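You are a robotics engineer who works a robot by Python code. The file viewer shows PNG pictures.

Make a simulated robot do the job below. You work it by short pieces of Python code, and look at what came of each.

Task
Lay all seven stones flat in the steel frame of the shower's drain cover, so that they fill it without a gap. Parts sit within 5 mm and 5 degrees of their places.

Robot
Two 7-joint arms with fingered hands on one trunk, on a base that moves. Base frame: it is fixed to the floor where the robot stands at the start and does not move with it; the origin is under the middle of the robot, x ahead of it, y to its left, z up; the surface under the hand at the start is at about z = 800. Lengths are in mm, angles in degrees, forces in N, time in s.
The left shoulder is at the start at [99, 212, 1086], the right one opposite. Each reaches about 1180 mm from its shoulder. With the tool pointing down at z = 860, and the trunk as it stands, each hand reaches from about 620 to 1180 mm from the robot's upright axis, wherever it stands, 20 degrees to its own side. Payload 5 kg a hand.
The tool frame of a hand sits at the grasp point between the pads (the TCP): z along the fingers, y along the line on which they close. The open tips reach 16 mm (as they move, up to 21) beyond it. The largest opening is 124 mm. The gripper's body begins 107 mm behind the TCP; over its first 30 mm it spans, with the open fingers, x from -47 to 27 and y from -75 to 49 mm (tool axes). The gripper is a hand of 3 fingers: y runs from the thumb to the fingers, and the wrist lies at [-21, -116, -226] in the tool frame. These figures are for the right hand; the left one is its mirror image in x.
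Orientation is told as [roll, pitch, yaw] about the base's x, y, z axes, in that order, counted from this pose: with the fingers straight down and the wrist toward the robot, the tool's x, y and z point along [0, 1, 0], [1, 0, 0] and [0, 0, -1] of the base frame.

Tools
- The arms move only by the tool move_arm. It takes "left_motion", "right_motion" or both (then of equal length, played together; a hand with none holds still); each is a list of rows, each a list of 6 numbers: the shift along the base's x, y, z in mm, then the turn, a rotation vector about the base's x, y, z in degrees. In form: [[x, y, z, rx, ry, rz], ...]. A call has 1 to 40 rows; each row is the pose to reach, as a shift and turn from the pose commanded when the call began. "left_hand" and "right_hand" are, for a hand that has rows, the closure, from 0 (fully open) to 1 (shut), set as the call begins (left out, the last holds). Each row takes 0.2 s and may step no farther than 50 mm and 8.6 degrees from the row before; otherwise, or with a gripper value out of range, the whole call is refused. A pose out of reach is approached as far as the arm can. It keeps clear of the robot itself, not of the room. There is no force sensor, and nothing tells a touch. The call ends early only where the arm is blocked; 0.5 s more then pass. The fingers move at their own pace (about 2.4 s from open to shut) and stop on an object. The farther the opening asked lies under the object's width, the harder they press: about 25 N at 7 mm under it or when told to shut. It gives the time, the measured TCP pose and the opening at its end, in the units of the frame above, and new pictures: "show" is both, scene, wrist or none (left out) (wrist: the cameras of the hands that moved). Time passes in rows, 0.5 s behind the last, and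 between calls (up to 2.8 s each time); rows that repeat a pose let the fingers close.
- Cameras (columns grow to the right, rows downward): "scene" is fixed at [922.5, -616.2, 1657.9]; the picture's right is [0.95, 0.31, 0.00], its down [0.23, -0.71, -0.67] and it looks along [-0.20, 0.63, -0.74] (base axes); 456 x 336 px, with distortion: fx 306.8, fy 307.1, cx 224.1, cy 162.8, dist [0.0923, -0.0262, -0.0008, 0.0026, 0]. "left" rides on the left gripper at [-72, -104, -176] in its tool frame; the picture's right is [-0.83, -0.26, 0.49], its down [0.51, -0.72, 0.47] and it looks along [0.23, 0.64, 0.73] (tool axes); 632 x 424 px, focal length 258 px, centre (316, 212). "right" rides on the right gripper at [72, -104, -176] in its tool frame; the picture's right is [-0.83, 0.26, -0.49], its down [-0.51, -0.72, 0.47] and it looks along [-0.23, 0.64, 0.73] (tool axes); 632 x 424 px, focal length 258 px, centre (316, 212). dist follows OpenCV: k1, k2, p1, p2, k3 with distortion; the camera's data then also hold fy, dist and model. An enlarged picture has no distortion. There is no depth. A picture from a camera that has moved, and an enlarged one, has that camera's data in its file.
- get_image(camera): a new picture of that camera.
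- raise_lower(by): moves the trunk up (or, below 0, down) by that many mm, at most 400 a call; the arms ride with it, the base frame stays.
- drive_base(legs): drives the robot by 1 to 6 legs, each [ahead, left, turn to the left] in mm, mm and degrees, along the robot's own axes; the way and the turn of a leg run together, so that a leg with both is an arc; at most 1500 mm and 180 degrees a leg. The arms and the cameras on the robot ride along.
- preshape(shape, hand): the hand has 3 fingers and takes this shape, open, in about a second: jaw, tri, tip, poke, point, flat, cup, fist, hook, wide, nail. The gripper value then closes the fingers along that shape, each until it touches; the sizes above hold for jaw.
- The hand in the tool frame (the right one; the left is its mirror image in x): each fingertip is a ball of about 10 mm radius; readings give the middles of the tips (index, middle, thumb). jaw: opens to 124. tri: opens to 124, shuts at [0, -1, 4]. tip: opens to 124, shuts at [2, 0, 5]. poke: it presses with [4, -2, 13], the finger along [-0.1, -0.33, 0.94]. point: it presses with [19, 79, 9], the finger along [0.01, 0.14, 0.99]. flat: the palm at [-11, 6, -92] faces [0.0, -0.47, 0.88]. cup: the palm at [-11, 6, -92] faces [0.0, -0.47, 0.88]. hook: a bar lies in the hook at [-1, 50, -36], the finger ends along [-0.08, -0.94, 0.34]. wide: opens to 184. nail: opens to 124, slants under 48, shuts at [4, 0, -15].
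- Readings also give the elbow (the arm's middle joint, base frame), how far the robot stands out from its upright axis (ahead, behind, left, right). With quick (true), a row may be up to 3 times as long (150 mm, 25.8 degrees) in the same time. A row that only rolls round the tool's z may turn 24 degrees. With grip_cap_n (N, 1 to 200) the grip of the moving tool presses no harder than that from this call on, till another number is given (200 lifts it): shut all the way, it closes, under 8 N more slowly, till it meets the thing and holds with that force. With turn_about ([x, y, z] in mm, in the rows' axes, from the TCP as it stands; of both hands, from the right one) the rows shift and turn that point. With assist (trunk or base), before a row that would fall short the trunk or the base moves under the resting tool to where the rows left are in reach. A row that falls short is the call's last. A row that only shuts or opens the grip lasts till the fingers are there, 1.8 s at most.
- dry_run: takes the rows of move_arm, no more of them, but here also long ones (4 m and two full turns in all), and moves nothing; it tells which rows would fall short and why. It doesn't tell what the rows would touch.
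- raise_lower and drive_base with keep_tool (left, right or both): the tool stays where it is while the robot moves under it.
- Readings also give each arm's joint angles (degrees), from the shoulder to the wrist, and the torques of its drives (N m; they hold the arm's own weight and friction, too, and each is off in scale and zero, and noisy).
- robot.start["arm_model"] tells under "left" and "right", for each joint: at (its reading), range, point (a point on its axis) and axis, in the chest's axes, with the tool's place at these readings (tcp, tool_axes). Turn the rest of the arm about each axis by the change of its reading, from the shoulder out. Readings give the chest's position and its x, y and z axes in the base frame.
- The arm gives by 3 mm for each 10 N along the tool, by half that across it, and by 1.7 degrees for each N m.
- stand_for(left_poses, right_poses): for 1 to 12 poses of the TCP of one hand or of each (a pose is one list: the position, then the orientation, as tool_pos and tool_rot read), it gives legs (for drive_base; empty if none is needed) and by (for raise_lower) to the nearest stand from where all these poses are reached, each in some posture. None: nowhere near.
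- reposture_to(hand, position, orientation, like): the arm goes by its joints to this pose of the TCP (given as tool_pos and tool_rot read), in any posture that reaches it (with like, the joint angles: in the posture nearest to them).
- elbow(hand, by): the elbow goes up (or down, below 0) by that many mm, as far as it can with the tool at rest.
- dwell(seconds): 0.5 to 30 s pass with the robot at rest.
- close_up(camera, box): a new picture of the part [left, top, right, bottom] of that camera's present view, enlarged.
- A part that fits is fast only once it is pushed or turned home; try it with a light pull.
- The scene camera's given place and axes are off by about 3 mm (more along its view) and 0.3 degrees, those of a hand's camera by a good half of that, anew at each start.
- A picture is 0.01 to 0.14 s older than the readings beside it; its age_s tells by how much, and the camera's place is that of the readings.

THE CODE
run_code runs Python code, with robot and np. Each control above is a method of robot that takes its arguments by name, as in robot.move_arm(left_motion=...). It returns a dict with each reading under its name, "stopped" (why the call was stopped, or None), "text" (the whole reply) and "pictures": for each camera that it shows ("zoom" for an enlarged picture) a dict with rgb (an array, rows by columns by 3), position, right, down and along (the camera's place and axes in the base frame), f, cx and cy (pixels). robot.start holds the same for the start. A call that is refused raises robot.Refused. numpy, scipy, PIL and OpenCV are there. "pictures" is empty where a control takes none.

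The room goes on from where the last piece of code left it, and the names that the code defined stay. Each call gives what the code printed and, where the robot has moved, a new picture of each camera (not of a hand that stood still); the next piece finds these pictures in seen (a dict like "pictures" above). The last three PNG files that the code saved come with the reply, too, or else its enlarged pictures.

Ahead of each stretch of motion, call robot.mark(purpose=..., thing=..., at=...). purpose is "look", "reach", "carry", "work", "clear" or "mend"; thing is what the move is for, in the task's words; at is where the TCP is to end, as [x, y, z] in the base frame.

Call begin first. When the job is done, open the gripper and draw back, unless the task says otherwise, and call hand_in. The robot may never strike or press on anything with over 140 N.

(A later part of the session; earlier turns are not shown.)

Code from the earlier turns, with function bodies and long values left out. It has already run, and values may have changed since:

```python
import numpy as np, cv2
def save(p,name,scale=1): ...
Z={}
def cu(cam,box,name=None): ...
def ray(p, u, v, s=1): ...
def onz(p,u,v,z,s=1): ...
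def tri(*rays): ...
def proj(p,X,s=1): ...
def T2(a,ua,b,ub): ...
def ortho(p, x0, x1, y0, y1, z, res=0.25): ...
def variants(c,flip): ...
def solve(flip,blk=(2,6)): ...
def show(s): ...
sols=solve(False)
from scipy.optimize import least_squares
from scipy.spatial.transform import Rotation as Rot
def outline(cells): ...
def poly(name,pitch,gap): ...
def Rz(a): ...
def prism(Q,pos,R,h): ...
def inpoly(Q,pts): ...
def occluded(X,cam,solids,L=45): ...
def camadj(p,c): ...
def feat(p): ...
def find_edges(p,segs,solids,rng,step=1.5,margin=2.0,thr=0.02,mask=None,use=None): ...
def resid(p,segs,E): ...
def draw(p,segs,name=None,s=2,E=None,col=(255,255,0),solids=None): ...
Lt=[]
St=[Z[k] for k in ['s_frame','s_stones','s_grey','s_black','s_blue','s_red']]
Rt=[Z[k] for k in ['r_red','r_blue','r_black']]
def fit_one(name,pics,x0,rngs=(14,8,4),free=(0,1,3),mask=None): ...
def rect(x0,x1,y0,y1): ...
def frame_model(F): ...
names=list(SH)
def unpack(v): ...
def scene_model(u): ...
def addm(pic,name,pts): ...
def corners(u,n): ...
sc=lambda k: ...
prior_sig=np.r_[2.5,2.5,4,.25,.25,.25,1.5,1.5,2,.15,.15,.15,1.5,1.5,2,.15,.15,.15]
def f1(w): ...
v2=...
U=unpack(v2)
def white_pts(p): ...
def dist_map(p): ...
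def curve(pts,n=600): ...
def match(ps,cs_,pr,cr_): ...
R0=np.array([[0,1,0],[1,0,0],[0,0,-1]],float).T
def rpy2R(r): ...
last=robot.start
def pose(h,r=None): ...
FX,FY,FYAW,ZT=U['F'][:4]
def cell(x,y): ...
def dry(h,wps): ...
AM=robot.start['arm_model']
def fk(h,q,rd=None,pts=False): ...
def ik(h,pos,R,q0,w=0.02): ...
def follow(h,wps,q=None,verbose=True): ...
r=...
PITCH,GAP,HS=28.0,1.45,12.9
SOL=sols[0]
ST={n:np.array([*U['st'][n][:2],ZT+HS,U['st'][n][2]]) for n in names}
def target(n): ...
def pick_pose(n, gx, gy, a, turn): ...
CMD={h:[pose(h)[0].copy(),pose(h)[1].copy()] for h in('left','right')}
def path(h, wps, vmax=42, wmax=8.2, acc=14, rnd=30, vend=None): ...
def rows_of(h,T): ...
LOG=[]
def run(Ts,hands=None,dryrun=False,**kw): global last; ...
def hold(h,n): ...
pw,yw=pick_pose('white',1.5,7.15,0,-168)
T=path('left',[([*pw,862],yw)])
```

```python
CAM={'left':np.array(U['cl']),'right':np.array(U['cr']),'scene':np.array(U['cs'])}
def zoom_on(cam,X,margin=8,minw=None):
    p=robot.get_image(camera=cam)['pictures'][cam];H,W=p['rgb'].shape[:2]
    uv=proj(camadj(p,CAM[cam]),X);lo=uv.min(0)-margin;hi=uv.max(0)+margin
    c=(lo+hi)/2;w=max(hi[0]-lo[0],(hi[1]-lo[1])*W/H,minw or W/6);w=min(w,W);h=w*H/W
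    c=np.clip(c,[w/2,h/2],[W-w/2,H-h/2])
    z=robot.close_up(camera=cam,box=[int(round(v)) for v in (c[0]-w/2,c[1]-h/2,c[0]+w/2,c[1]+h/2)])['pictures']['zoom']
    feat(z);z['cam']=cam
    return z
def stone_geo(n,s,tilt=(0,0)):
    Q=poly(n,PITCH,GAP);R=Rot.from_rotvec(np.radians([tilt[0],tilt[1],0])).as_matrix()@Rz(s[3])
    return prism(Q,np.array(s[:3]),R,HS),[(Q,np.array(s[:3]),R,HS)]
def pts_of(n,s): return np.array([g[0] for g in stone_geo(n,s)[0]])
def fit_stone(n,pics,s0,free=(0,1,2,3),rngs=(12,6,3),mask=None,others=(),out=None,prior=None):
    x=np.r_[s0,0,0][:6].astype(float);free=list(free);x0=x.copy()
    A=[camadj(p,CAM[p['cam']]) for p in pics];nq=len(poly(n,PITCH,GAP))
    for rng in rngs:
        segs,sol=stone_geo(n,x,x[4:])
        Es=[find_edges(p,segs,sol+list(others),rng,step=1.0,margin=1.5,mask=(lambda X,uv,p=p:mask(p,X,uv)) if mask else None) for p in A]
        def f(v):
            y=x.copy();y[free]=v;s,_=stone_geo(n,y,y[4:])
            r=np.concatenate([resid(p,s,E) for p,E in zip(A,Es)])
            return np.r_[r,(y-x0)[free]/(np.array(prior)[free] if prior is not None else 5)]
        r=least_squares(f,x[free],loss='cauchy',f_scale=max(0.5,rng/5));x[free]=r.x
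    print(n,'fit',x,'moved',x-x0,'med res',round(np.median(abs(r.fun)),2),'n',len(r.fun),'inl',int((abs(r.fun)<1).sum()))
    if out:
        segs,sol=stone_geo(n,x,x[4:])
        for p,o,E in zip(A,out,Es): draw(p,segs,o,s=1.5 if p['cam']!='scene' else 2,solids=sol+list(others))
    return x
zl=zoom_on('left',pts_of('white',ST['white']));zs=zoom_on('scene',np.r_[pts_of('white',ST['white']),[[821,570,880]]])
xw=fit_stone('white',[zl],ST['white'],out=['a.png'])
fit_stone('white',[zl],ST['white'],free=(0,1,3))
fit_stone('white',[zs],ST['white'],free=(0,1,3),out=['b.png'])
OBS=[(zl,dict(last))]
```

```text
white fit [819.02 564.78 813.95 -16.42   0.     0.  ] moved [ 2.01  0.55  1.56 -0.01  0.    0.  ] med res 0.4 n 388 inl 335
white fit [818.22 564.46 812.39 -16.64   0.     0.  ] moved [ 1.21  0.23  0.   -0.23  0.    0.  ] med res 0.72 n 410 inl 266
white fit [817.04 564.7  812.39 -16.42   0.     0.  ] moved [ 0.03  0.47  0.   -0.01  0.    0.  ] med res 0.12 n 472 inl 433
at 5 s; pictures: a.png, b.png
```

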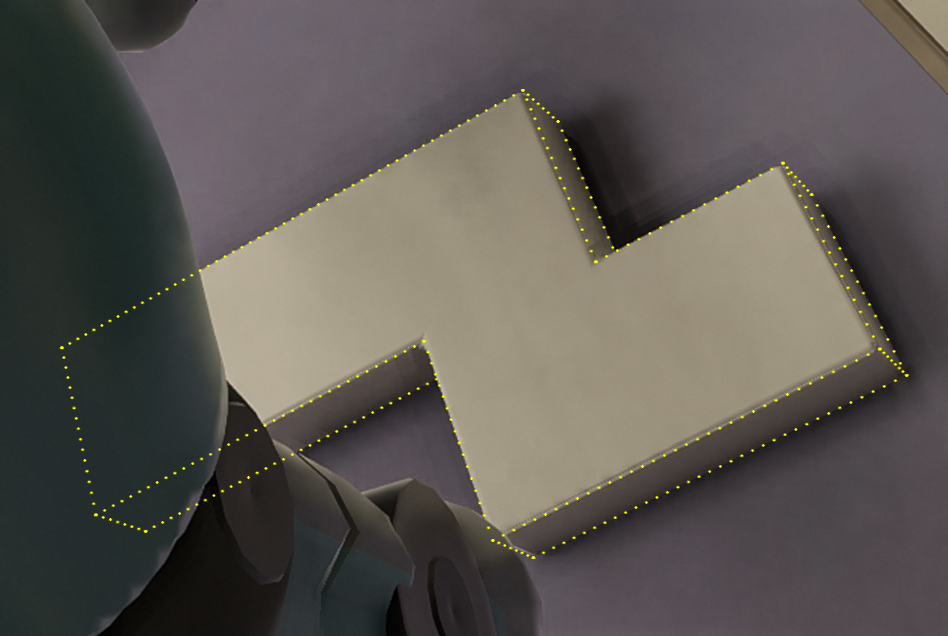

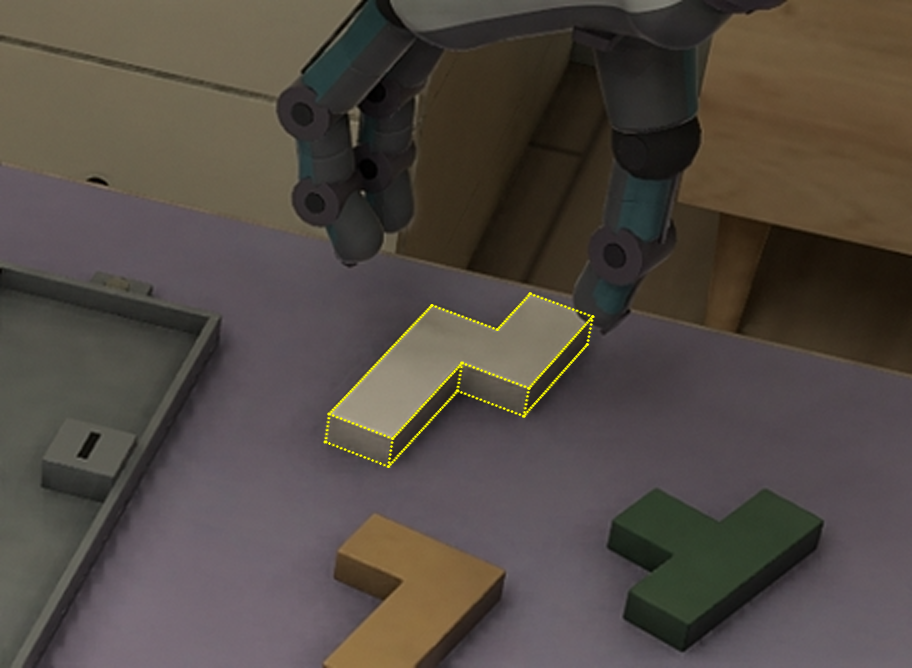

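```python
zo=zoom_on('left',pts_of('orange',ST['orange']))
zf=cu('left',[125,280,250,375]);zf['cam']='left';feat(zf)
zg=cu('left',[280,354,385,424]);zg['cam']='left';feat(zg)
def round_corr(p,segs,E,sol_of,rb):
    # px by which a rounded silhouette edge lies inside the sharp one (signed along E's normal)
    out=np.zeros(len(E));cam=np.array(p['position'])
    for si in np.unique(E[:,0]).astype(int):
        m=E[:,0]==si;info=sol_of[si]
        if info is None: continue
        n1,n2=info;a,b=segs[si];X=(a+b)/2;d=cam-X;e=(b-a)/np.linalg.norm(b-a);d=d-e*(d@e);d/=np.linalg.norm(d)
        if (n1@d>0)!=(n2@d>0):
            nn=np.cross(e,d);nn*=np.sign(nn@(n1+n2));off=-(abs(nn@n1)+abs(nn@n2)-1)*nn*rb
        else: off=-(n1+n2)*(1-0.7071)*rb
        du=proj(p,X+off)[0]-proj(p,X)[0];out[m]=E[m][:,4:6]@du
    return out
def prism_normals(Q,R,sign=1):
    n=len(Q);e=np.roll(Q,-1,0)-Q;N=np.c_[e[:,1],-e[:,0],np.zeros(n)];N/=np.linalg.norm(N,axis=1)[:,None];N=sign*N@R.T;up=R[:,2]
    return [(N[i],up) for i in range(n)]+[(N[i],-up) if sign>0 else None for i in range(n)]+[((N[i],N[i-1]) if sign*np.cross(N[i-1],N[i])@up>0 else None) for i in range(n)]
def scene_normals(u):
    R=Rz(u['F'][2]);q=rect(-1,1,-1,1)
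    out=prism_normals(q,R)[:8]+prism_normals(q,R,-1)[:8]+prism_normals(q,R)
    for n in names: out+=prism_normals(poly(n,28,1),Rz(u['st'][n][2]))
    return out
views=[([p for p in St],'cs',None),(Lt,'cl',0),(Rt[::2],'cr',1),([zl,zo,zf,zg],'cl',2)]
def cam2(p,c,n): return camadj(p,np.array(c)+n)
v3=np.r_[v2,np.zeros(18),0.7]
for rng in (7,4,3):
    u=unpack(v3);segs,sol=scene_model(u);NN=scene_normals(u);items=[]
    for ps,c,k in views:
        for p in ps:
            q=cam2(p,u[c],0 if k is None else v3[55+6*k:61+6*k]);E=find_edges(q,segs,sol,rng,step=2.0)
            items.append((p,c,k,E,round_corr(q,segs,E,NN,1.0)))
    def f3(w):
        u=unpack(w);s,_=scene_model(u)
        return np.r_[np.concatenate([resid(cam2(p,u[c],0 if k is None else w[55+6*k:61+6*k]),s,E)+w[73]*rc for p,c,k,E,rc in items])/2,w[:18]/prior_sig*0.7,w[55:73]/np.tile([.3,.3,.3,.06,.06,.06],3)*0.7]
    r=least_squares(f3,v3,loss='cauchy',f_scale=0.5);v3=r.x
print(unpack(v3),v3[55:],np.median(abs(r.fun))*2)
```

```text
{'cs': array([ 1.15,  0.11, -0.73,  0.22, -0.09,  0.12]), 'cl': array([ 0.06, -0.12, -0.08,  0.03,  0.05,  0.02]), 'cr': array([-1.71, -0.02, -0.32, -0.36, -0.03, -0.04]), 'F': array([666.45, 424.03,  -4.92, 799.42,  85.18, 281.03,   3.85,  13.55,   4.22,  17.07,  14.62,  28.77,  55.52]), 'pitch': np.float64(27.970498167643996), 'gap': np.float64(1.244688384427454), 'h': np.float64(12.950546387647819), 'st': {'orange': array([826.45, 419.16, -19.06]), 'white': array([817.27, 564.39, -16.49]), 'green': array([924.42, 481.33, -27.49]), 'grey': array([867.3 , 265.1 , -41.57]), 'black': array([616.22, 120.02,  -8.36]), 'blue': array([ 660.67, -345.05,   -0.67]), 'red': array([ 827.2 , -172.25,  -18.31])}} [-0.01 -0.03 -0.03 -0.01  0.08  0.06 -0.02 -0.   -0.01 -0.   -0.01 -0.01  0.01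  0.02  1.47  0.02 -0.01 -0.02  0.25] 0.1895272550279376
at 5 s; pictures: 056_zoom.png, 057_zoom.png, 058_zoom.png
```

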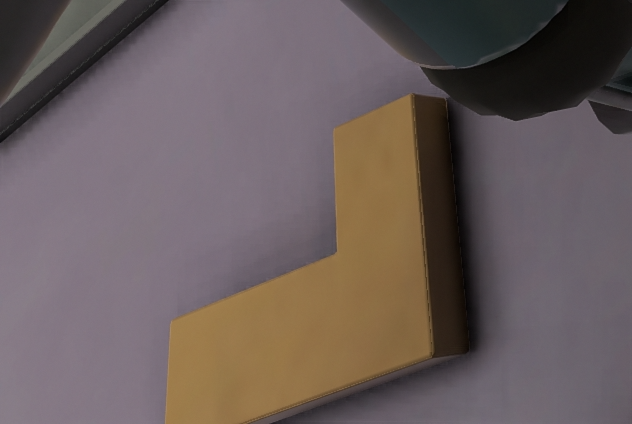

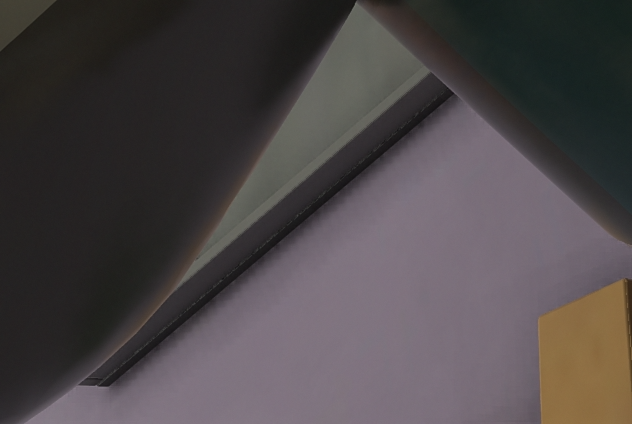

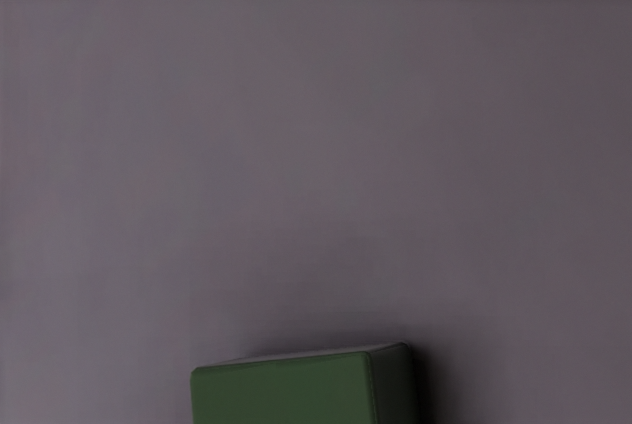

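```python
def rob(r,c=1.0): return np.sign(r)*c*np.sqrt(np.log1p((r/c)**2))
v3[67:73]=0
for rng in (5,3):
    u=unpack(v3);segs,sol=scene_model(u);NN=scene_normals(u);items=[]
    for ps,c,k in views:
        for p in ps:
            q=cam2(p,u[c],0 if k is None else v3[55+6*k:61+6*k]);E=find_edges(q,segs,sol,rng,step=2.0)
            items.append((p,c,k,E,round_corr(q,segs,E,NN,1.0)))
    def f3(w):
        u=unpack(w);s,_=scene_model(u)
        return np.r_[rob(np.concatenate([resid(cam2(p,u[c],0 if k is None else w[55+6*k:61+6*k]),s,E)+w[73]*rc for p,c,k,E,rc in items]))/1.5,w[:18]/prior_sig,w[55:73]/np.tile([.3,.3,.3,.06,.06,.06],3)]
    r=least_squares(f3,v3);v3=r.x
print(unpack(v3),v3[55:],np.median(abs(r.fun))*1.5)
cov=np.linalg.inv(r.jac.T@r.jac);print(np.sqrt(np.diag(cov))[:34])
save(np.zeros((8,8,3),np.uint8),'a.png')
```

```text
{'cs': array([ 2.68, -1.09, -0.06,  0.21, -0.12,  0.09]), 'cl': array([-0.35, -0.64,  0.19,  0.03,  0.07,  0.  ]), 'cr': array([-1.25,  0.22, -0.16, -0.13, -0.09,  0.06]), 'F': array([667.2 , 424.25,  -4.89, 800.62,  85.07, 280.59,   3.83,  13.52,   4.2 ,  17.03,  14.6 ,  28.72,  55.43]), 'pitch': np.float64(27.938349349050807), 'gap': np.float64(1.2503092577254529), 'h': np.float64(12.931946756975854), 'st': {'orange': array([827.  , 419.48, -19.02]), 'white': array([817.74, 564.53, -16.46]), 'green': array([924.83, 481.62, -27.46]), 'grey': array([867.9 , 265.66, -41.54]), 'black': array([617.2 , 120.59,  -8.31]), 'blue': array([ 661.85, -343.88,   -0.65]), 'red': array([ 828.14, -171.18,  -18.26])}} [-0.09 -0.14 -0.18  0.    0.02  0.04 -0.05  0.01 -0.   -0.02 -0.01  0.01  0.08  0.11  0.18  0.   -0.01 -0.04  0.24] 0.18998999914039044
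[1.54 1.28 2.11 0.03 0.05 0.06 0.71 0.69 0.91 0.06 0.06 0.07 1.14 1.12 1.14 0.12 0.11 0.1  0.3  0.33 0.08 1.32 0.14 0.44 0.04 0.08 0.11 0.23 0.08 0.09 0.12
 0.05 0.07 0.08]
at 5 s; pictures: a.png
```

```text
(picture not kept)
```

```python
U=unpack(v3)
CAM={'left':np.array(U['cl']),'right':np.array(U['cr']),'scene':np.array(U['cs'])}
FX,FY,FYAW,ZT=U['F'][:4];ZT=800.4
PITCH,GAP,HS=27.97,1.3,12.9
ST={n:np.array([*U['st'][n][:2],ZT+HS,U['st'][n][2]]) for n in names}
def tips(h,r=None):
    r=r or last;p,o=pose(h,r);return np.array(r[h+'_fingertips'])@rpy2R(o).T+p
def draw_tips(p,h,name,s=4,crop=True):
    q=camadj(p,CAM[p['cam']]);im=cv2.resize(p['rgb'],None,fx=s,fy=s,interpolation=cv2.INTER_CUBIC)
    im=np.uint8(255*(im/255.)**0.6);uv=proj(q,tips(h),s)
    for X,c in zip(tips(h),uv):
        rr=10*q['f']*s/((X-q['position'])@q['along']);cv2.circle(im,(int(c[0]),int(c[1])),int(rr),(255,255,0),1,cv2.LINE_AA)
    if crop:
        lo=np.maximum(uv.min(0)-2.5*rr-40,0).astype(int);hi=(uv.max(0)+2.5*rr+40).astype(int);im=im[lo[1]:hi[1],lo[0]:hi[0]]
    save(im,name)
draw_tips(zs,'left','a.png',s=6)
zt=zoom_on('left',tips('left'),margin=25);draw_tips(zt,'left','b.png',s=2)
```

```text
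at 5 s; pictures: a.png, b.png
```

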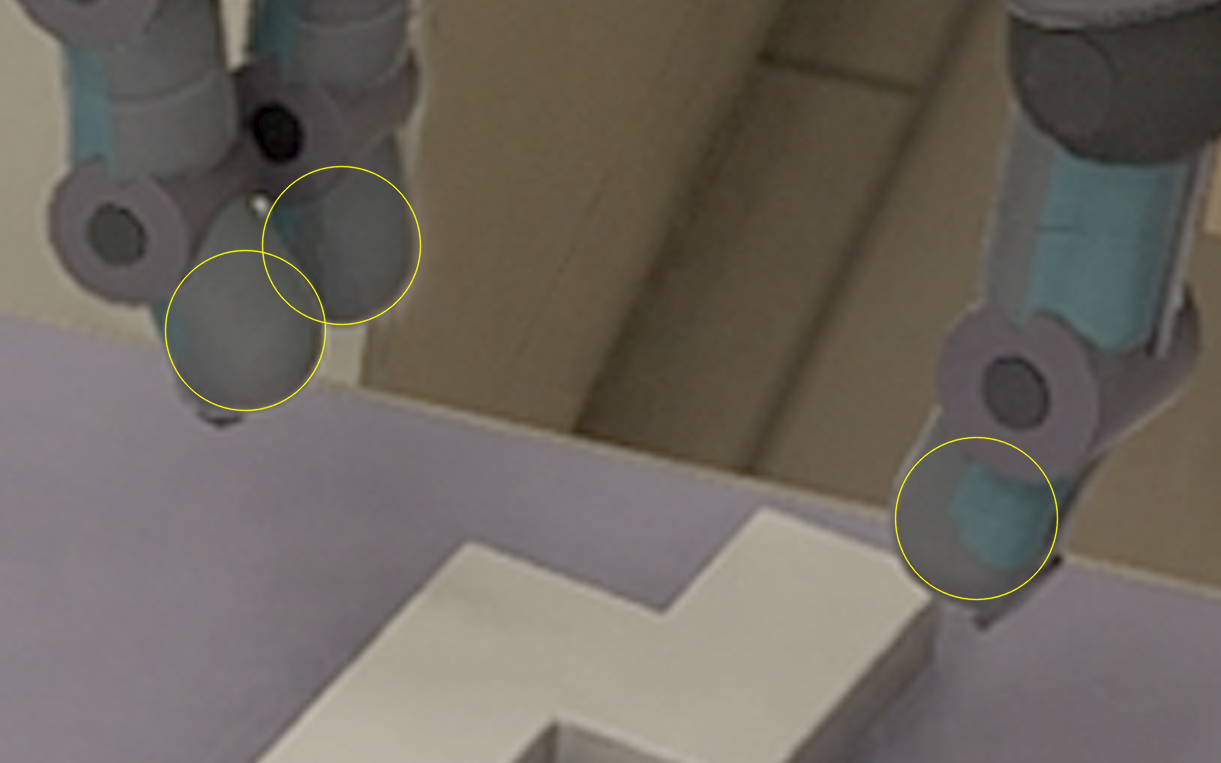

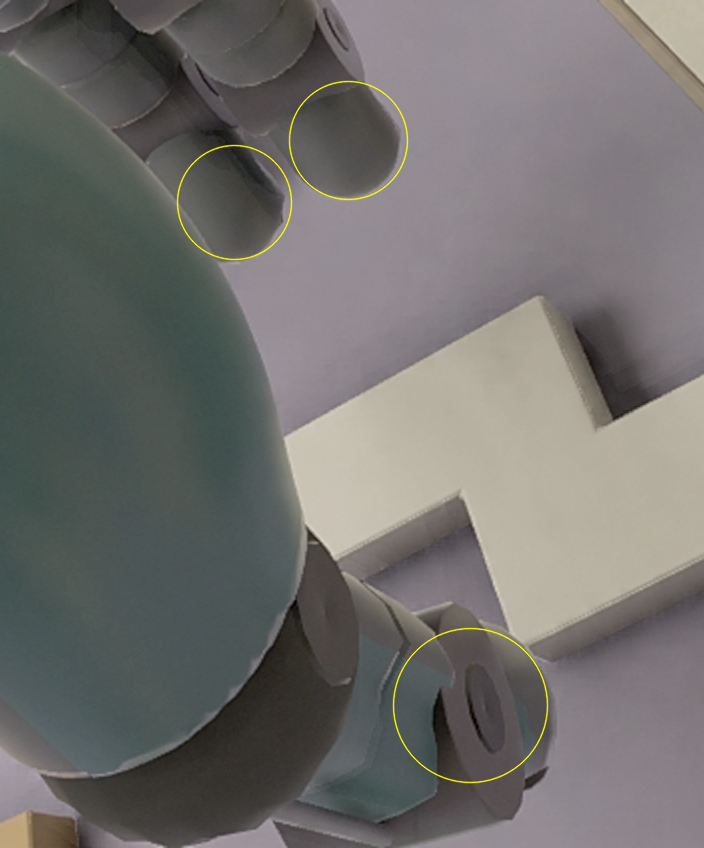

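```python
pw,yw=pick_pose('white',1.5,7.15,0,-168);print(pw,yw)
T=path('left',[([pw[0]+.3,pw[1]+.3,818.0],yw)],acc=12,vend=5)
if run({'left':T},dryrun=True):
    robot.mark(purpose='reach',thing='white stone',at=[*map(float,pw),818])
    run({'left':T})
    print(tips('left'))
    run({'left':hold('left',2)},{'left':1.0},grip_cap_n=15)
    print(tips('left'))
    zl=zoom_on('left',pts_of('white',ST['white']));zs=zoom_on('scene',np.r_[pts_of('white',ST['white']),tips('left')])
    xw=fit_stone('white',[zl],ST['white'],out=['a.png'])
    fit_stone('white',[zs],ST['white'],free=(0,1,3));draw_tips(zs,'left','b.png',s=4)
```

```text
[822.4  570.45] 163.5416667446951
5 rows: every row is in reach
left cmd [822.7  570.75 818.     0.     0.   163.54] is [823.0, 571.0, 818.2] [0.1, 0.0, 163.4] w 71.9 tips [[-8.4, 45.1, 5.0], [15.0, 46.2, 4.8], [0.8, -46.7, 4.0]] q [134.3, 38.0, -122.0, 42.3, 104.0, -112.7, 161.9]
t 6.3 stopped None
[[782.18 591.93 813.19]
 [774.44 569.82 813.43]
 [867.52 556.89 814.2 ]]
left cmd [822.7  570.75 818.     0.     0.   163.54] is [823.2, 570.7, 818.4] [0.1, 0.0, 163.4] w 48.7 tips [[-7.5, 33.0, 4.8], [15.8, 34.0, 5.2], [-0.2, -36.6, 4.8]] q [134.4, 38.0, -122.0, 42.3, 104.0, -112.7, 162.0]
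t 7.8 stopped None
[[793.72 587.31 813.59]
 [786.1  565.26 813.23]
 [858.33 560.43 813.6 ]]
white fit [818.73 565.44 812.8  -16.21   0.     0.  ] moved [ 1.    0.91 -0.5   0.25  0.    0.  ] med res 0.53 n 298 inl 232
white fit [819.06 564.54 813.3  -16.3    0.     0.  ] moved [1.32 0.01 0.   0.16 0.   0.  ] med res 0.36 n 442 inl 349
at 8 s; pictures: scene, left, a.png, b.png
```

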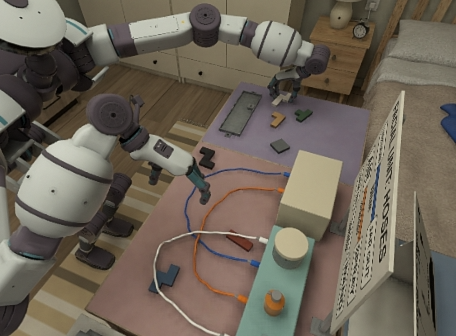

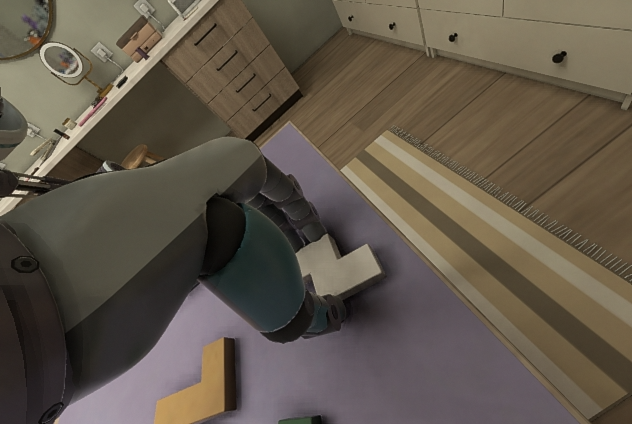

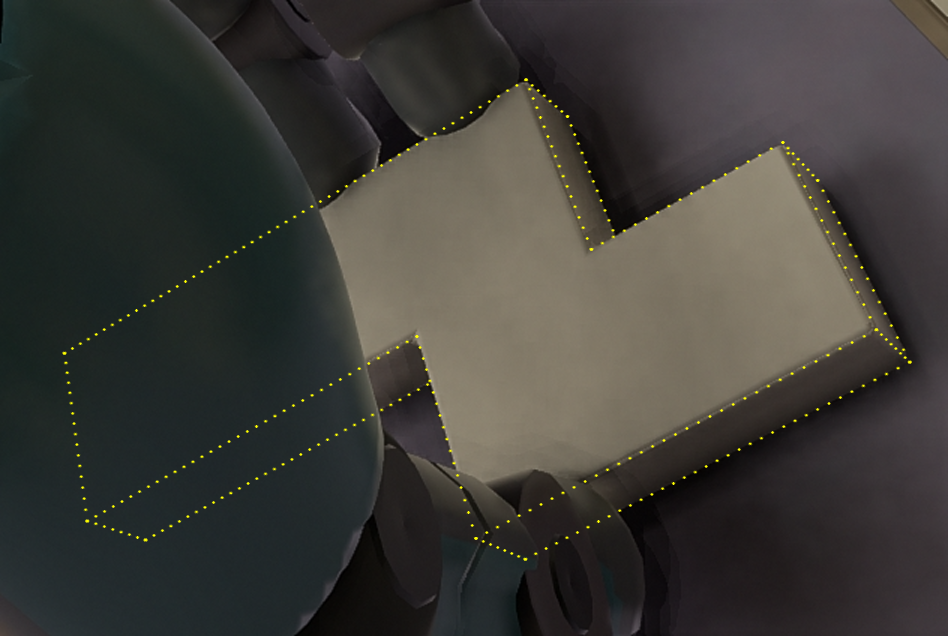

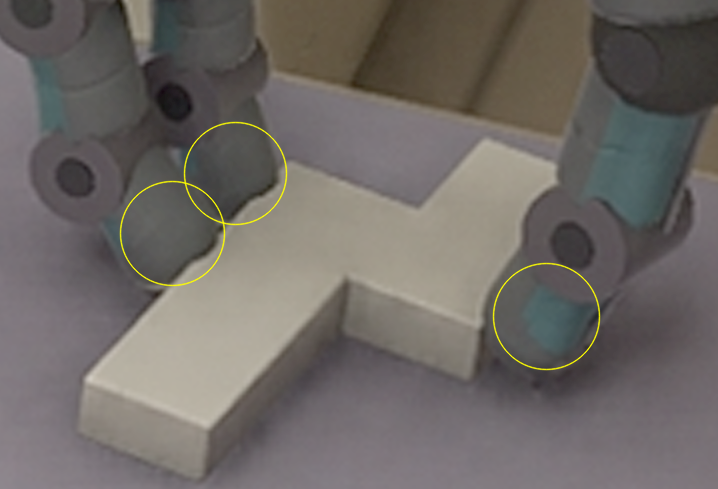

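```python
def inhand(h,s,r=None):
    p,o=pose(h,r);Rh=rpy2R(o);Rs=Rot.from_rotvec(np.radians([s[4],s[5],0]) if len(s)>4 else [0,0,0]).as_matrix()@Rz(s[3])
    return Rh.T@(np.array(s[:3])-p),Rh.T@Rs
def stone_now(h,ih,r=None):
    p,o=pose(h,r);Rh=rpy2R(o);Rs=Rh@ih[1];yaw=np.degrees(np.arctan2(Rs[1,0],Rs[0,0]))
    t=np.degrees(Rot.from_matrix(Rs@Rz(-yaw)).as_rotvec())
    return np.r_[p+Rh@ih[0],yaw,t[:2]]
def tcp_for(ih,xy,ztop,yaw,near):
    Rh=Rz(yaw)@ih[1].T;o=Rot.from_matrix(Rh@R0.T).as_euler('xyz',degrees=True);o[2]+=360*round((near-o[2])/360)
    return np.r_[xy,ztop]-Rh@ih[0],o
IH=inhand('left',[818.9,565.0,813.0,-16.25])
t=target('white');P,O=tcp_for(IH,t[:2],821+HS,t[2],-5);print(t,P,O)
c=CMD['left']
T=path('left',[([*c[0][:2],862],c[1][2]),([P[0],P[1],868],O[2]),(P,O[2])],acc=10,vend=8)
if run({'left':T},dryrun=True):
    robot.mark(purpose='carry',thing='white stone',at=list(map(float,P)))
    run({'left':T})
```

```text
[690.86 503.72 175.11] [687.76 497.28 839.3 ] [ 0.1   0.   -5.24]
26 rows: every row is in reach
left cmd [687.76 497.28 839.3    0.     0.    -5.24] is [686.7, 497.1, 840.2] [0.2, 0.0, -5.3] w 0.0 tips [[-7.9, 6.7, 5.4], [16.2, 7.1, 6.0], [1.0, -8.7, 3.2]] q [141.2, 86.6, -109.0, 112.6, 73.6, -52.0, 26.5]
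t 13.5 stopped None
at 13 s; pictures: scene, left
```

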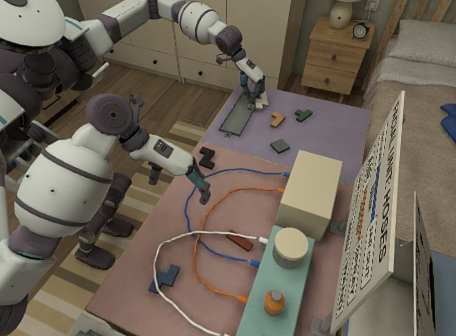

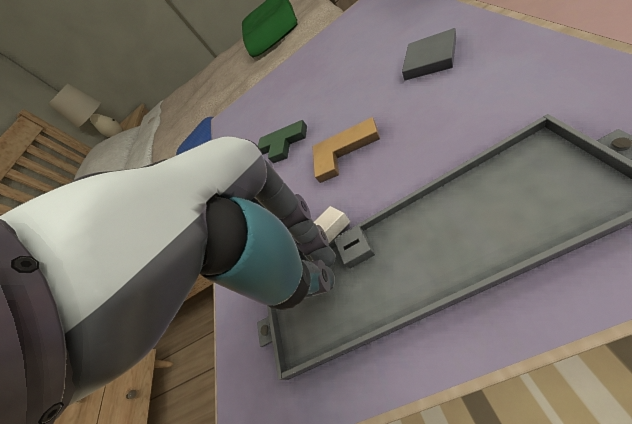

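```python
cu('scene',[225,72,301,128],'s1');cu('left',[270,180,390,260],'l1');
print(last['text'])
```

```text
time_s: 13.5
left_tool_pos: [686.7, 497.1, 840.2]
left_tool_rot: [0.2, 0.0, -5.3]
left_grip_width: 0.0
left_shape: jaw
left_fingertips: [[-7.9, 6.7, 5.4], [16.2, 7.1, 6.0], [1.0, -8.7, 3.2]]
left_joint angles: [141.2, 86.6, -109.0, 112.6, 73.6, -52.0, 26.5]
left_joint torques: [18.12, -7.74, 18.15, -0.23, -0.12, 1.16, 0.04]
left_elbow: [163.7, 687.0, 1097.3]
right_tool_pos: [665.3, -194.1, 1032.5]
right_tool_rot: [0.0, -0.1, 0.0]
right_grip_width: 123.8
right_shape: jaw
right_fingertips: [[8.5, 71.5, 3.7], [-16.2, 71.7, 4.9], [-0.3, -71.7, 2.4]]
right_joint angles: [108.1, 49.9, -44.0, 126.1, -117.2, 107.1, -121.8]
right_joint torques: [27.29, 5.92, 14.27, 0.06, -1.11, -0.85, -0.03]
right_elbow: [416.1, -562.1, 1014.9]
left joints allow a turn about the tool's z of: [190.0, -140.0]
trunk travel left (down, up): [-275.0, 288.0]
robot x, y, heading: [2.1, -0.2, -0.2]
stands out: [761.0, 297.0, 765.0, 654.0]
chest position: [81.5, 1.2, 1102.1]
chest axes: [[0.8097, 0.0, -0.5868], [0.0, 1.0, 0.0], [0.5868, 0.0001, 0.8097]]
at 13 s; pictures: s1.png, l1.png
```

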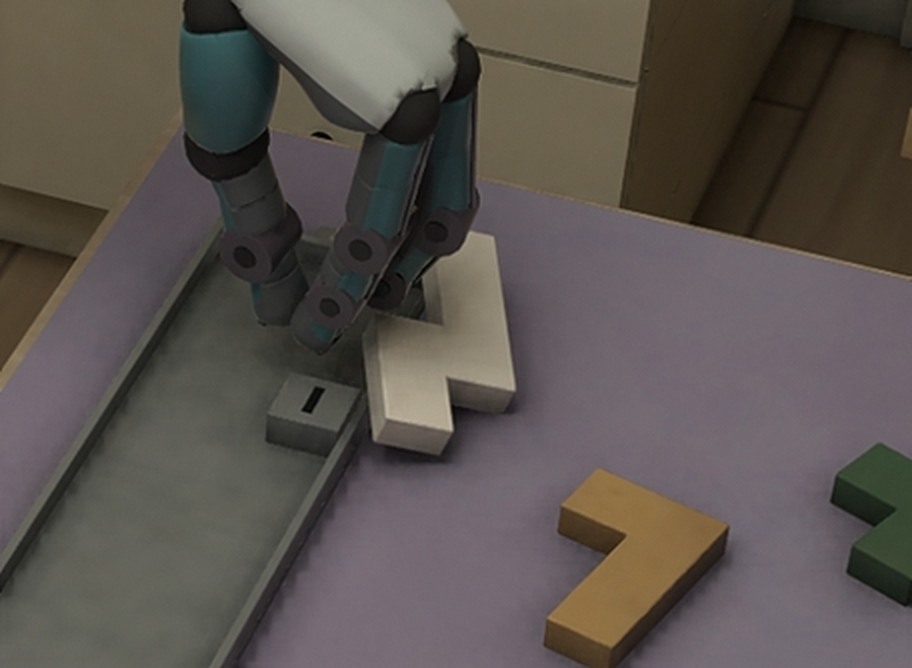

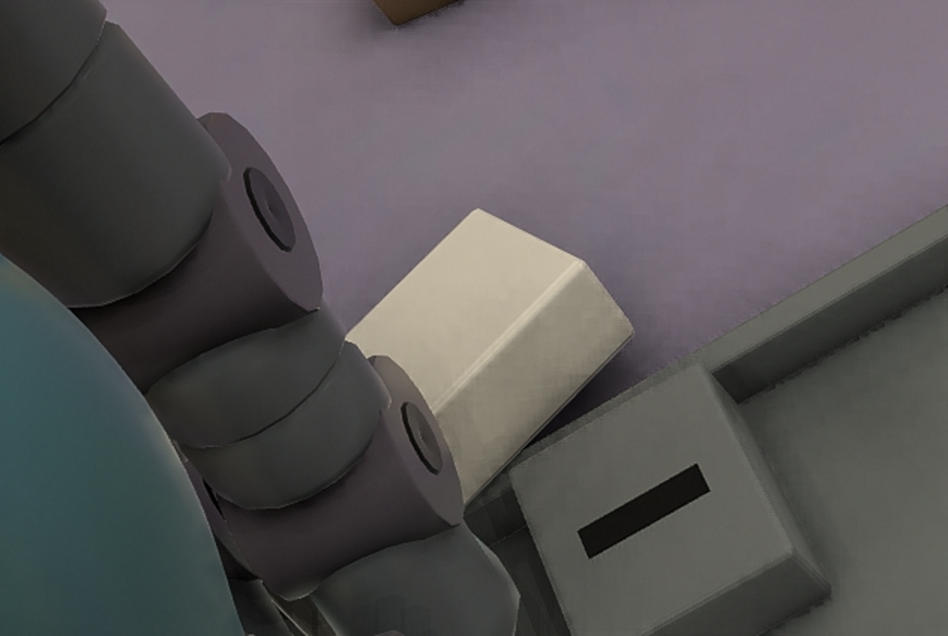

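```python
Z['s1']['cam']='scene';Z['l1']['cam']='left'
Q=poly('white',PITCH,GAP);print(Q)
# corners seen in s1 (top face)
def wc(x): return np.array([g[0] for g in stone_geo('white',x,x[4:])[0]])
x0=np.array([740,510,820,200,0,15.])
print(proj(camadj(Z['s1'],CAM['scene']),wc(x0)[:8],2))
```

```text
[[-24.52 -58.09]
 [  2.15 -58.09]
 [  2.15  -2.15]
 [ 30.12  -2.15]
 [ 30.12  52.49]
 [  3.45  52.49]
 [  3.45  24.52]
 [-24.52  24.52]]
[[496.63 252.3 ]
 [431.05 240.2 ]
 [445.7  339.28]
 [374.72 326.6 ]
 [388.06 428.29]
 [457.35 440.25]
 [449.62 387.65]
 [520.81 400.17]]
at 13 s; pictures: none, as the robot has not moved
```

```python
obs=[('s1',0,(494,236)),('s1',2,(443,325)),('s1',3,(375,316)),('s1',4,(385,419)),('s1',5,(453,431)),('s1',6,(448,377)),('s1',7,(516,390)),('l1',4,(582,262)),('l1',5,(477,208)),('l1',12,(635,332)),('s1',13,(441,455)),('s1',15,(506,413))]
def fw(x):
    C=wc(x);return np.concatenate([proj(camadj(Z[p],CAM[Z[p]['cam']]),C[i],sc(p))[0]-q for p,i,q in obs])
r=least_squares(fw,x0);print(r.x,r.fun)
_,fsol=frame_model(U['F'])
xw=fit_stone('white',[Z['s1'],Z['l1']],r.x,free=range(6),rngs=(5,3),others=fsol,out=['a.png','b.png'])
C=wc(xw);print(C)
toF=lambda X:(np.atleast_2d(X)-[FX,FY,0])@Rz(FYAW)
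print(toF(C));print(tips('left'),toF(tips('left')))
```

```text
[738.   514.36 822.31 200.44   1.39  17.61] [ 0.34  0.49  0.78  1.2  -1.18 -3.86  1.69 -1.18  1.89  0.04 -0.53 -0.56  1.51  0.27  1.94  0.9  -2.17 -0.52  1.19  0.16  0.7   0.28 -1.93  1.41]
white fit [737.83 514.01 822.65 200.4    1.64  18.88] moved [-0.17 -0.34  0.34 -0.04  0.25  1.26] med res 0.26 n 706 inl 539
[[740.71 576.99 823.54]
 [717.01 567.58 831.36]
 [735.22 515.26 823.58]
 [710.37 505.4  831.79]
 [728.15 454.29 824.19]
 [751.85 463.7  816.37]
 [742.75 489.86 820.26]
 [767.6  499.73 812.05]
 [736.54 577.36 811.34]
 [712.84 567.95 819.16]
 [731.05 515.63 811.38]
 [706.2  505.76 819.59]
 [723.98 454.65 811.99]
 [747.68 464.06 804.16]
 [738.57 490.22 808.05]
 [763.43 500.09 799.85]
 [740.71 576.99 823.54]
 [717.01 567.58 831.36]
 [735.22 515.26 823.58]
 [710.37 505.4  831.79]
 [728.15 454.29 824.19]
 [751.85 463.7  816.37]
 [742.75 489.86 820.26]
 [767.6  499.73 812.05]]
[[ 60.23 158.46 823.54]
 [ 37.42 147.06 831.36]
 [ 60.02  96.48 823.58]
 [ 36.1   84.53 831.79]
 [ 58.18  35.13 824.19]
 [ 80.98  46.53 816.37]
 [ 69.68  71.82 820.26]
 [ 93.6   83.77 812.05]
 [ 56.04 158.46 811.34]
 [ 33.23 147.07 819.16]
 [ 55.83  96.49 811.38]
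 [ 31.91  84.54 819.59]
 [ 53.99  35.14 811.99]
 [ 76.8   46.53 804.16]
 [ 65.5   71.82 808.05]
 [ 89.42  83.77 799.85]
 [ 60.23 158.46 823.54]
 [ 37.42 147.06 831.36]
 [ 60.02  96.48 823.58]
 [ 36.1   84.53 831.79]
 [ 58.18  35.13 824.19]
 [ 80.98  46.53 816.37]
 [ 69.68  71.82 820.26]
 [ 93.6   83.77 812.05]]
[[692.64 488.63 834.77]
 [695.27 512.6  834.26]
 [678.13 498.91 837.  ]] [[ 19.87  66.32 834.77]
 [ 20.44  90.42 834.26]
 [  4.53  75.32 837.  ]]
at 13 s; pictures: a.png, b.png
```

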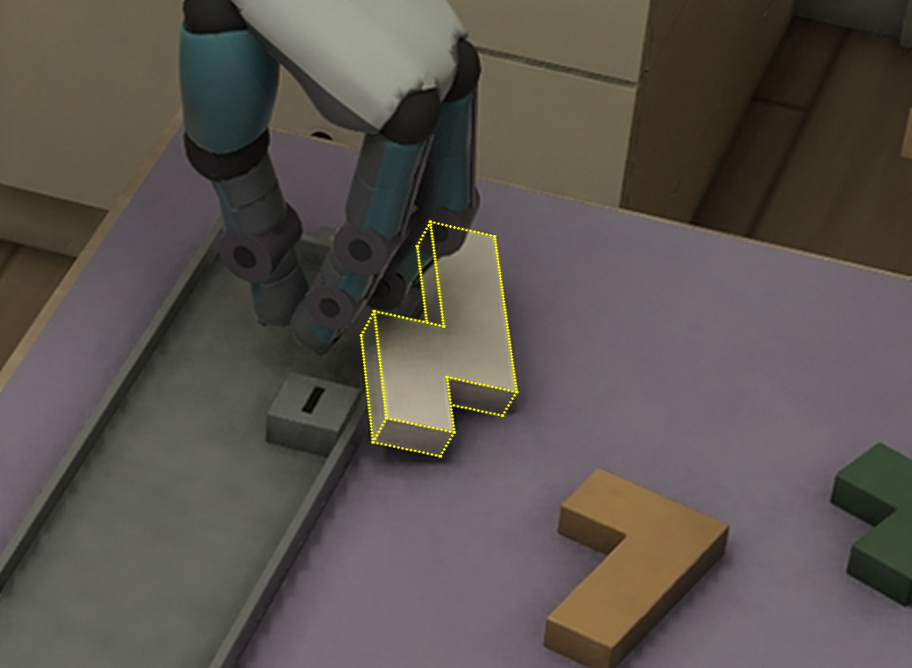

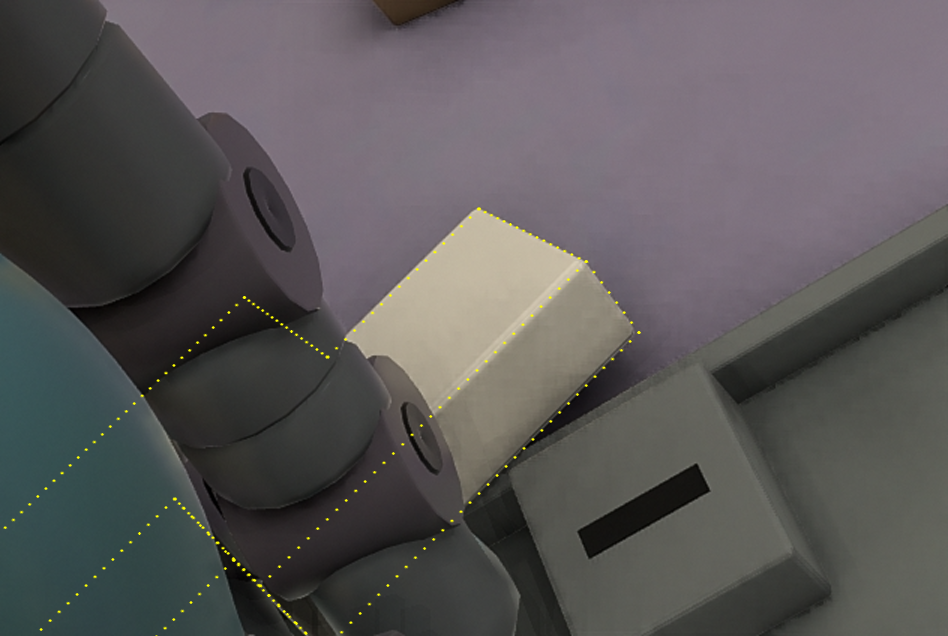

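```python
def sR(x): return Rot.from_rotvec(np.radians([x[4],x[5],0])).as_matrix()@Rz(x[3])
def R2rpy(Rh,near=0):
    o=Rot.from_matrix(Rh@R0.T).as_euler('xyz',degrees=True);o[2]+=360*round((near-o[2])/360);return o
def tipsw(h,w):
    s=-1 if h=='left' else 1
    return np.array([[8*s,w/2+9.3,5],[-15.6*s,w/2+10.2,5.2],[0,-w/2-10.8,4.6]])
def dist_prism(X,solid):
    Q,pos,R,h=solid;q=(X-pos)@R
    a=Q;b=np.roll(Q,-1,0);t=np.clip(((q[:2]-a)*(b-a)).sum(1)/((b-a)**2).sum(1),0,1);d=np.linalg.norm(a+t[:,None]*(b-a)-q[:2],axis=1).min()
    if inpoly(Q,q[None])[0]: d=0
    return np.hypot(d,max(q[2],-h-q[2],0))
Rs=sR(xw);Rh=Rs@np.array([[0,-1,0],[-1,0,0],[0,0,-1]]).T;Og=R2rpy(Rh)
Pg=xw[:3]+Rs@[-11.0,-17,2.7]
wsol=stone_geo('white',xw,xw[4:])[1][0]
print(Pg,Og)
for w in (36,22):
    for X in tipsw('left',w)@Rh.T+Pg: print(w,X,'local',(X-xw[:3])@Rs,'stone',round(dist_prism(X,wsol),1),'frame',round(min(dist_prism(X,s) for s in fsol),1))
Ph=Pg-Rh[:,2]*28
c=CMD['left']
T=path('left',[(c[0]+[0,0,22],c[1]),(Ph+[-8,0,8],Og),(Ph,Og)],acc=12,vend=10,rnd=15)
for t in T: print(t,[round(dist_prism(X,wsol),1) for X in tipsw('left',0)@rpy2R(t[3:]).T+t[:3]])
if run({'left':T},dryrun=True):
    robot.mark(purpose='mend',thing='white stone',at=list(map(float,Ph)))
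    run({'left':T})
```

```text
[742.94 533.72 824.35] [ 8.36 17.06 21.66]
36 [768.18 536.01 810.49] local [-38.3  -9.   -2.3] stone 13.8 frame 44.7
36 [761.24 558.4  813.32] local [-39.2 -32.6  -2.5] stone 14.7 frame 35.9
36 [715.86 523.69 828.44] local [ 17.8 -17.   -1.9] stone 14.9 frame 14.5
22 [761.96 533.54 812.55] local [-31.3  -9.   -2.3] stone 6.8 frame 38.7
22 [755.02 555.93 815.38] local [-32.2 -32.6  -2.5] stone 7.7 frame 29.9
22 [722.08 526.16 826.39] local [ 10.8 -17.   -1.9] stone 8.7 frame 12.3
[687.76 497.28 850.07   0.     0.    -5.24] [np.float64(23.9), np.float64(18.3), np.float64(36.8)]
[693.29 500.78 861.06   0.82   1.68  -2.6 ] [np.float64(27.7), np.float64(27.0), np.float64(37.7)]
[704.05 507.61 860.58   2.42   4.94   2.55] [np.float64(23.3), np.float64(29.8), np.float64(30.7)]
[716.62 515.58 860.03   4.29   8.75   8.56] [np.float64(25.1), np.float64(28.3), np.float64(27.3)]
[728.58 523.16 859.51   6.07  12.38  14.29] [np.float64(28.0), np.float64(27.4), np.float64(30.4)]
[737.56 528.85 859.11   7.41  15.11  18.58] [np.float64(29.4), np.float64(29.2), np.float64(32.2)]
[745.45 532.63 856.92   8.29  16.92  21.43] [np.float64(29.4), np.float64(29.2), np.float64(30.2)]
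[752.   532.93 850.83   8.36  17.06  21.66] [np.float64(25.7), np.float64(25.5), np.float64(26.1)]
8 rows: every row is in reach
left cmd [752.   532.93 850.83   8.36  17.06  21.66] is [751.0, 532.6, 851.9] [8.5, 17.3, 21.5] w 0.0 tips [[-7.9, 6.2, 5.3], [15.1, 4.3, 3.4], [1.1, -6.3, 3.1]] q [141.5, 69.0, -109.0, 93.3, 75.9, -76.4, 43.9]
t 15.6 stopped None
at 16 s; pictures: scene, left
```

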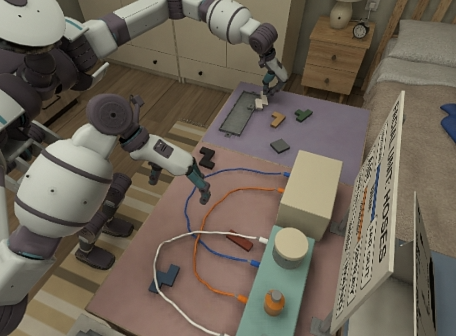

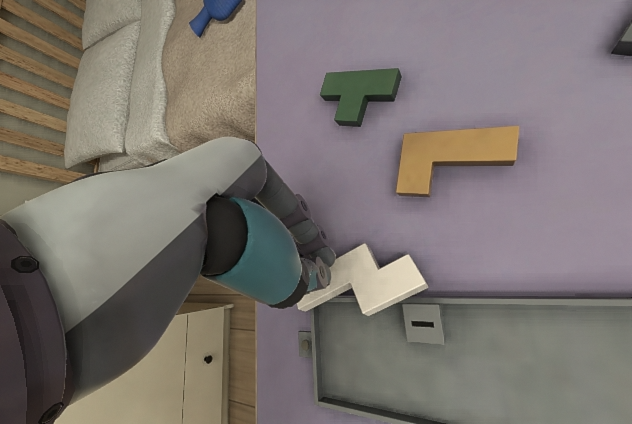

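```python
zl=zoom_on('left',wc(xw))
xw2=fit_stone('white',[zl],xw,free=range(6),rngs=(8,5,3),others=fsol,out=['a.png'])
print(wc(xw2)[8:16])
def fit_frame(pics,F0,rngs=(10,5,3),others=(),mask=None,out=None,free=(0,1,2,3)):
    F=np.array(F0,float);free=list(free);A=[camadj(p,CAM[p['cam']]) for p in pics]
    for rng in rngs:
        segs,sol=frame_model(F)
        Es=[find_edges(p,segs,sol+list(others),rng,step=1.5,mask=(lambda X,uv,p=p:mask(p,X,uv)) if mask else None) for p in A]
        def f(v):
            G=F.copy();G[free]=v;s,_=frame_model(G)
            return np.r_[rob(np.concatenate([resid(p,s,E) for p,E in zip(A,Es)]),max(0.6,rng/5)),(G-F0)[free]/np.array([1,1,.3,.7])[free]]
        r=least_squares(f,F[free]);F[free]=r.x
    print('frame fit',F[:4],'moved',(F-F0)[:4],'med',round(np.median(abs(r.fun)),2),len(r.fun))
    if out:
        segs,sol=frame_model(F)
        for p,o in zip(A,out): draw(p,segs,o,s=1.5,solids=sol+list(others))
    return F
FR=U['F'].copy()
def fpts(x0,x1,y0,y1,z=815): return np.array([[*cell(x,y),z] for x in(x0,x1) for y in (y0,y1)])
zf=zoom_on('left',fpts(-.7,2.7,4,9.7))
F2=fit_frame([zf],FR,others=[wsol],out=['b.png'])
```

```text
white fit [737.97 513.2  821.03 200.36   2.18  17.83] moved [ 0.15 -0.81 -1.63 -0.04  0.54 -1.04] med res 0.24 n 445 inl 378
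[[737.04 576.65 810.26]
 [713.19 567.23 817.57]
 [731.41 514.93 809.65]
 [706.39 505.06 817.31]
 [724.18 453.98 809.58]
 [748.04 463.4  802.27]
 [738.93 489.54 806.23]
 [763.95 499.42 798.56]]
frame fit [667.28 424.04  -4.88 799.02] moved [ 0.08 -0.21  0.01 -1.6 ] med 0.27 636
at 16 s; pictures: a.png, b.png
```

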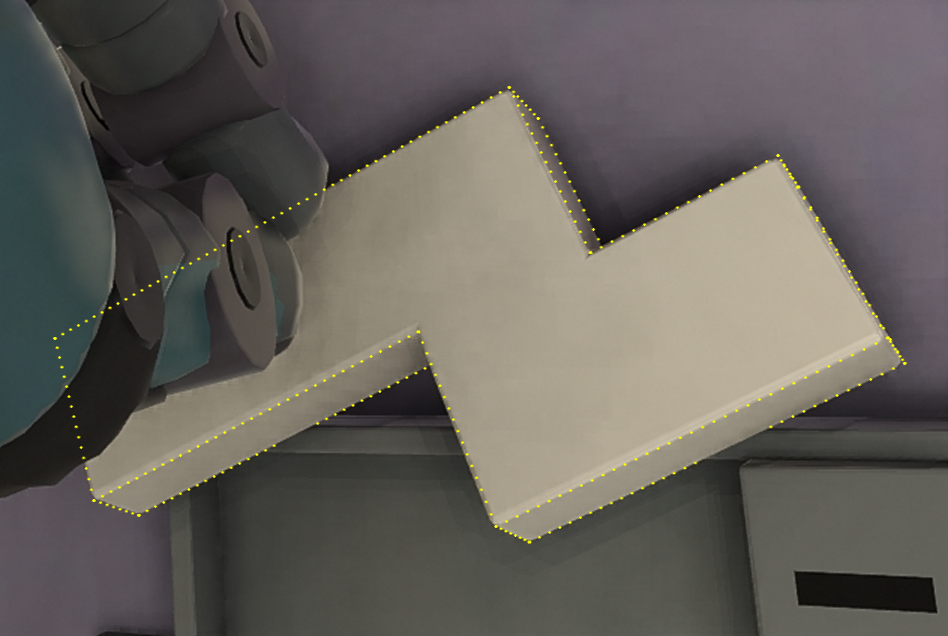

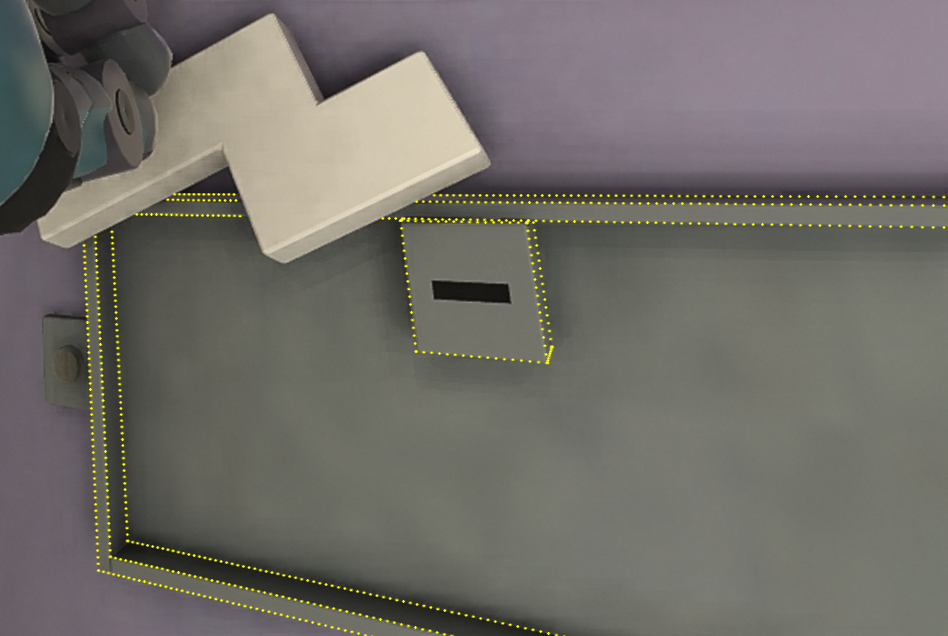

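```python
xw=xw2
Rs=sR(xw);Rh=Rs@np.array([[0,-1,0],[-1,0,0],[0,0,-1]]).T;Og=R2rpy(Rh)
Pg=xw[:3]+Rs@[-10.5,-17.5,2.4]
def off(h): p,o=pose(h);return p-CMD[h][0]
T=path('left',[(Pg-off('left')*0.8,Og)],acc=6,vend=5)
T=np.r_[hold('left',1),T]
robot.mark(purpose='mend',thing='white stone',at=list(map(float,Pg)))
run({'left':T},{'left':1-37/124},grip_cap_n=8)
print(Pg,(tips('left')-xw[:3])@Rs,tips('left'))
zl=zoom_on('left',wc(xw));zs=zoom_on('scene',np.r_[wc(xw),tips('left')])
xw3=fit_stone('white',[zl],xw,free=range(6),rngs=(8,5,3),others=fsol,out=['a.png']);draw_tips(zs,'left','b.png',s=4)
```

```text
left cmd [743.2  533.45 822.05   8.46  15.9   21.54] is [743.4, 532.7, 825.7] [8.2, 15.7, 21.5] w 35.5 tips [[-7.9, 28.5, 4.2], [16.6, 28.6, 5.1], [0.2, -29.3, 3.9]] q [139.3, 70.6, -109.0, 95.9, 72.9, -73.7, 46.3]
t 17.9 stopped None
[742.4  533.18 822.91] [[-38.97  -9.2    1.32]
 [-39.08 -33.69   0.31]
 [ 18.83 -17.31   1.37]] [[770.24 535.51 812.9 ]
 [762.05 558.49 815.38]
 [715.91 522.68 829.94]]
white fit [738.73 514.3  822.68 200.51   2.47  18.09] moved [0.75 1.1  1.65 0.15 0.29 0.26] med res 0.28 n 394 inl 337
at 18 s; pictures: scene, left, a.png, b.png
```

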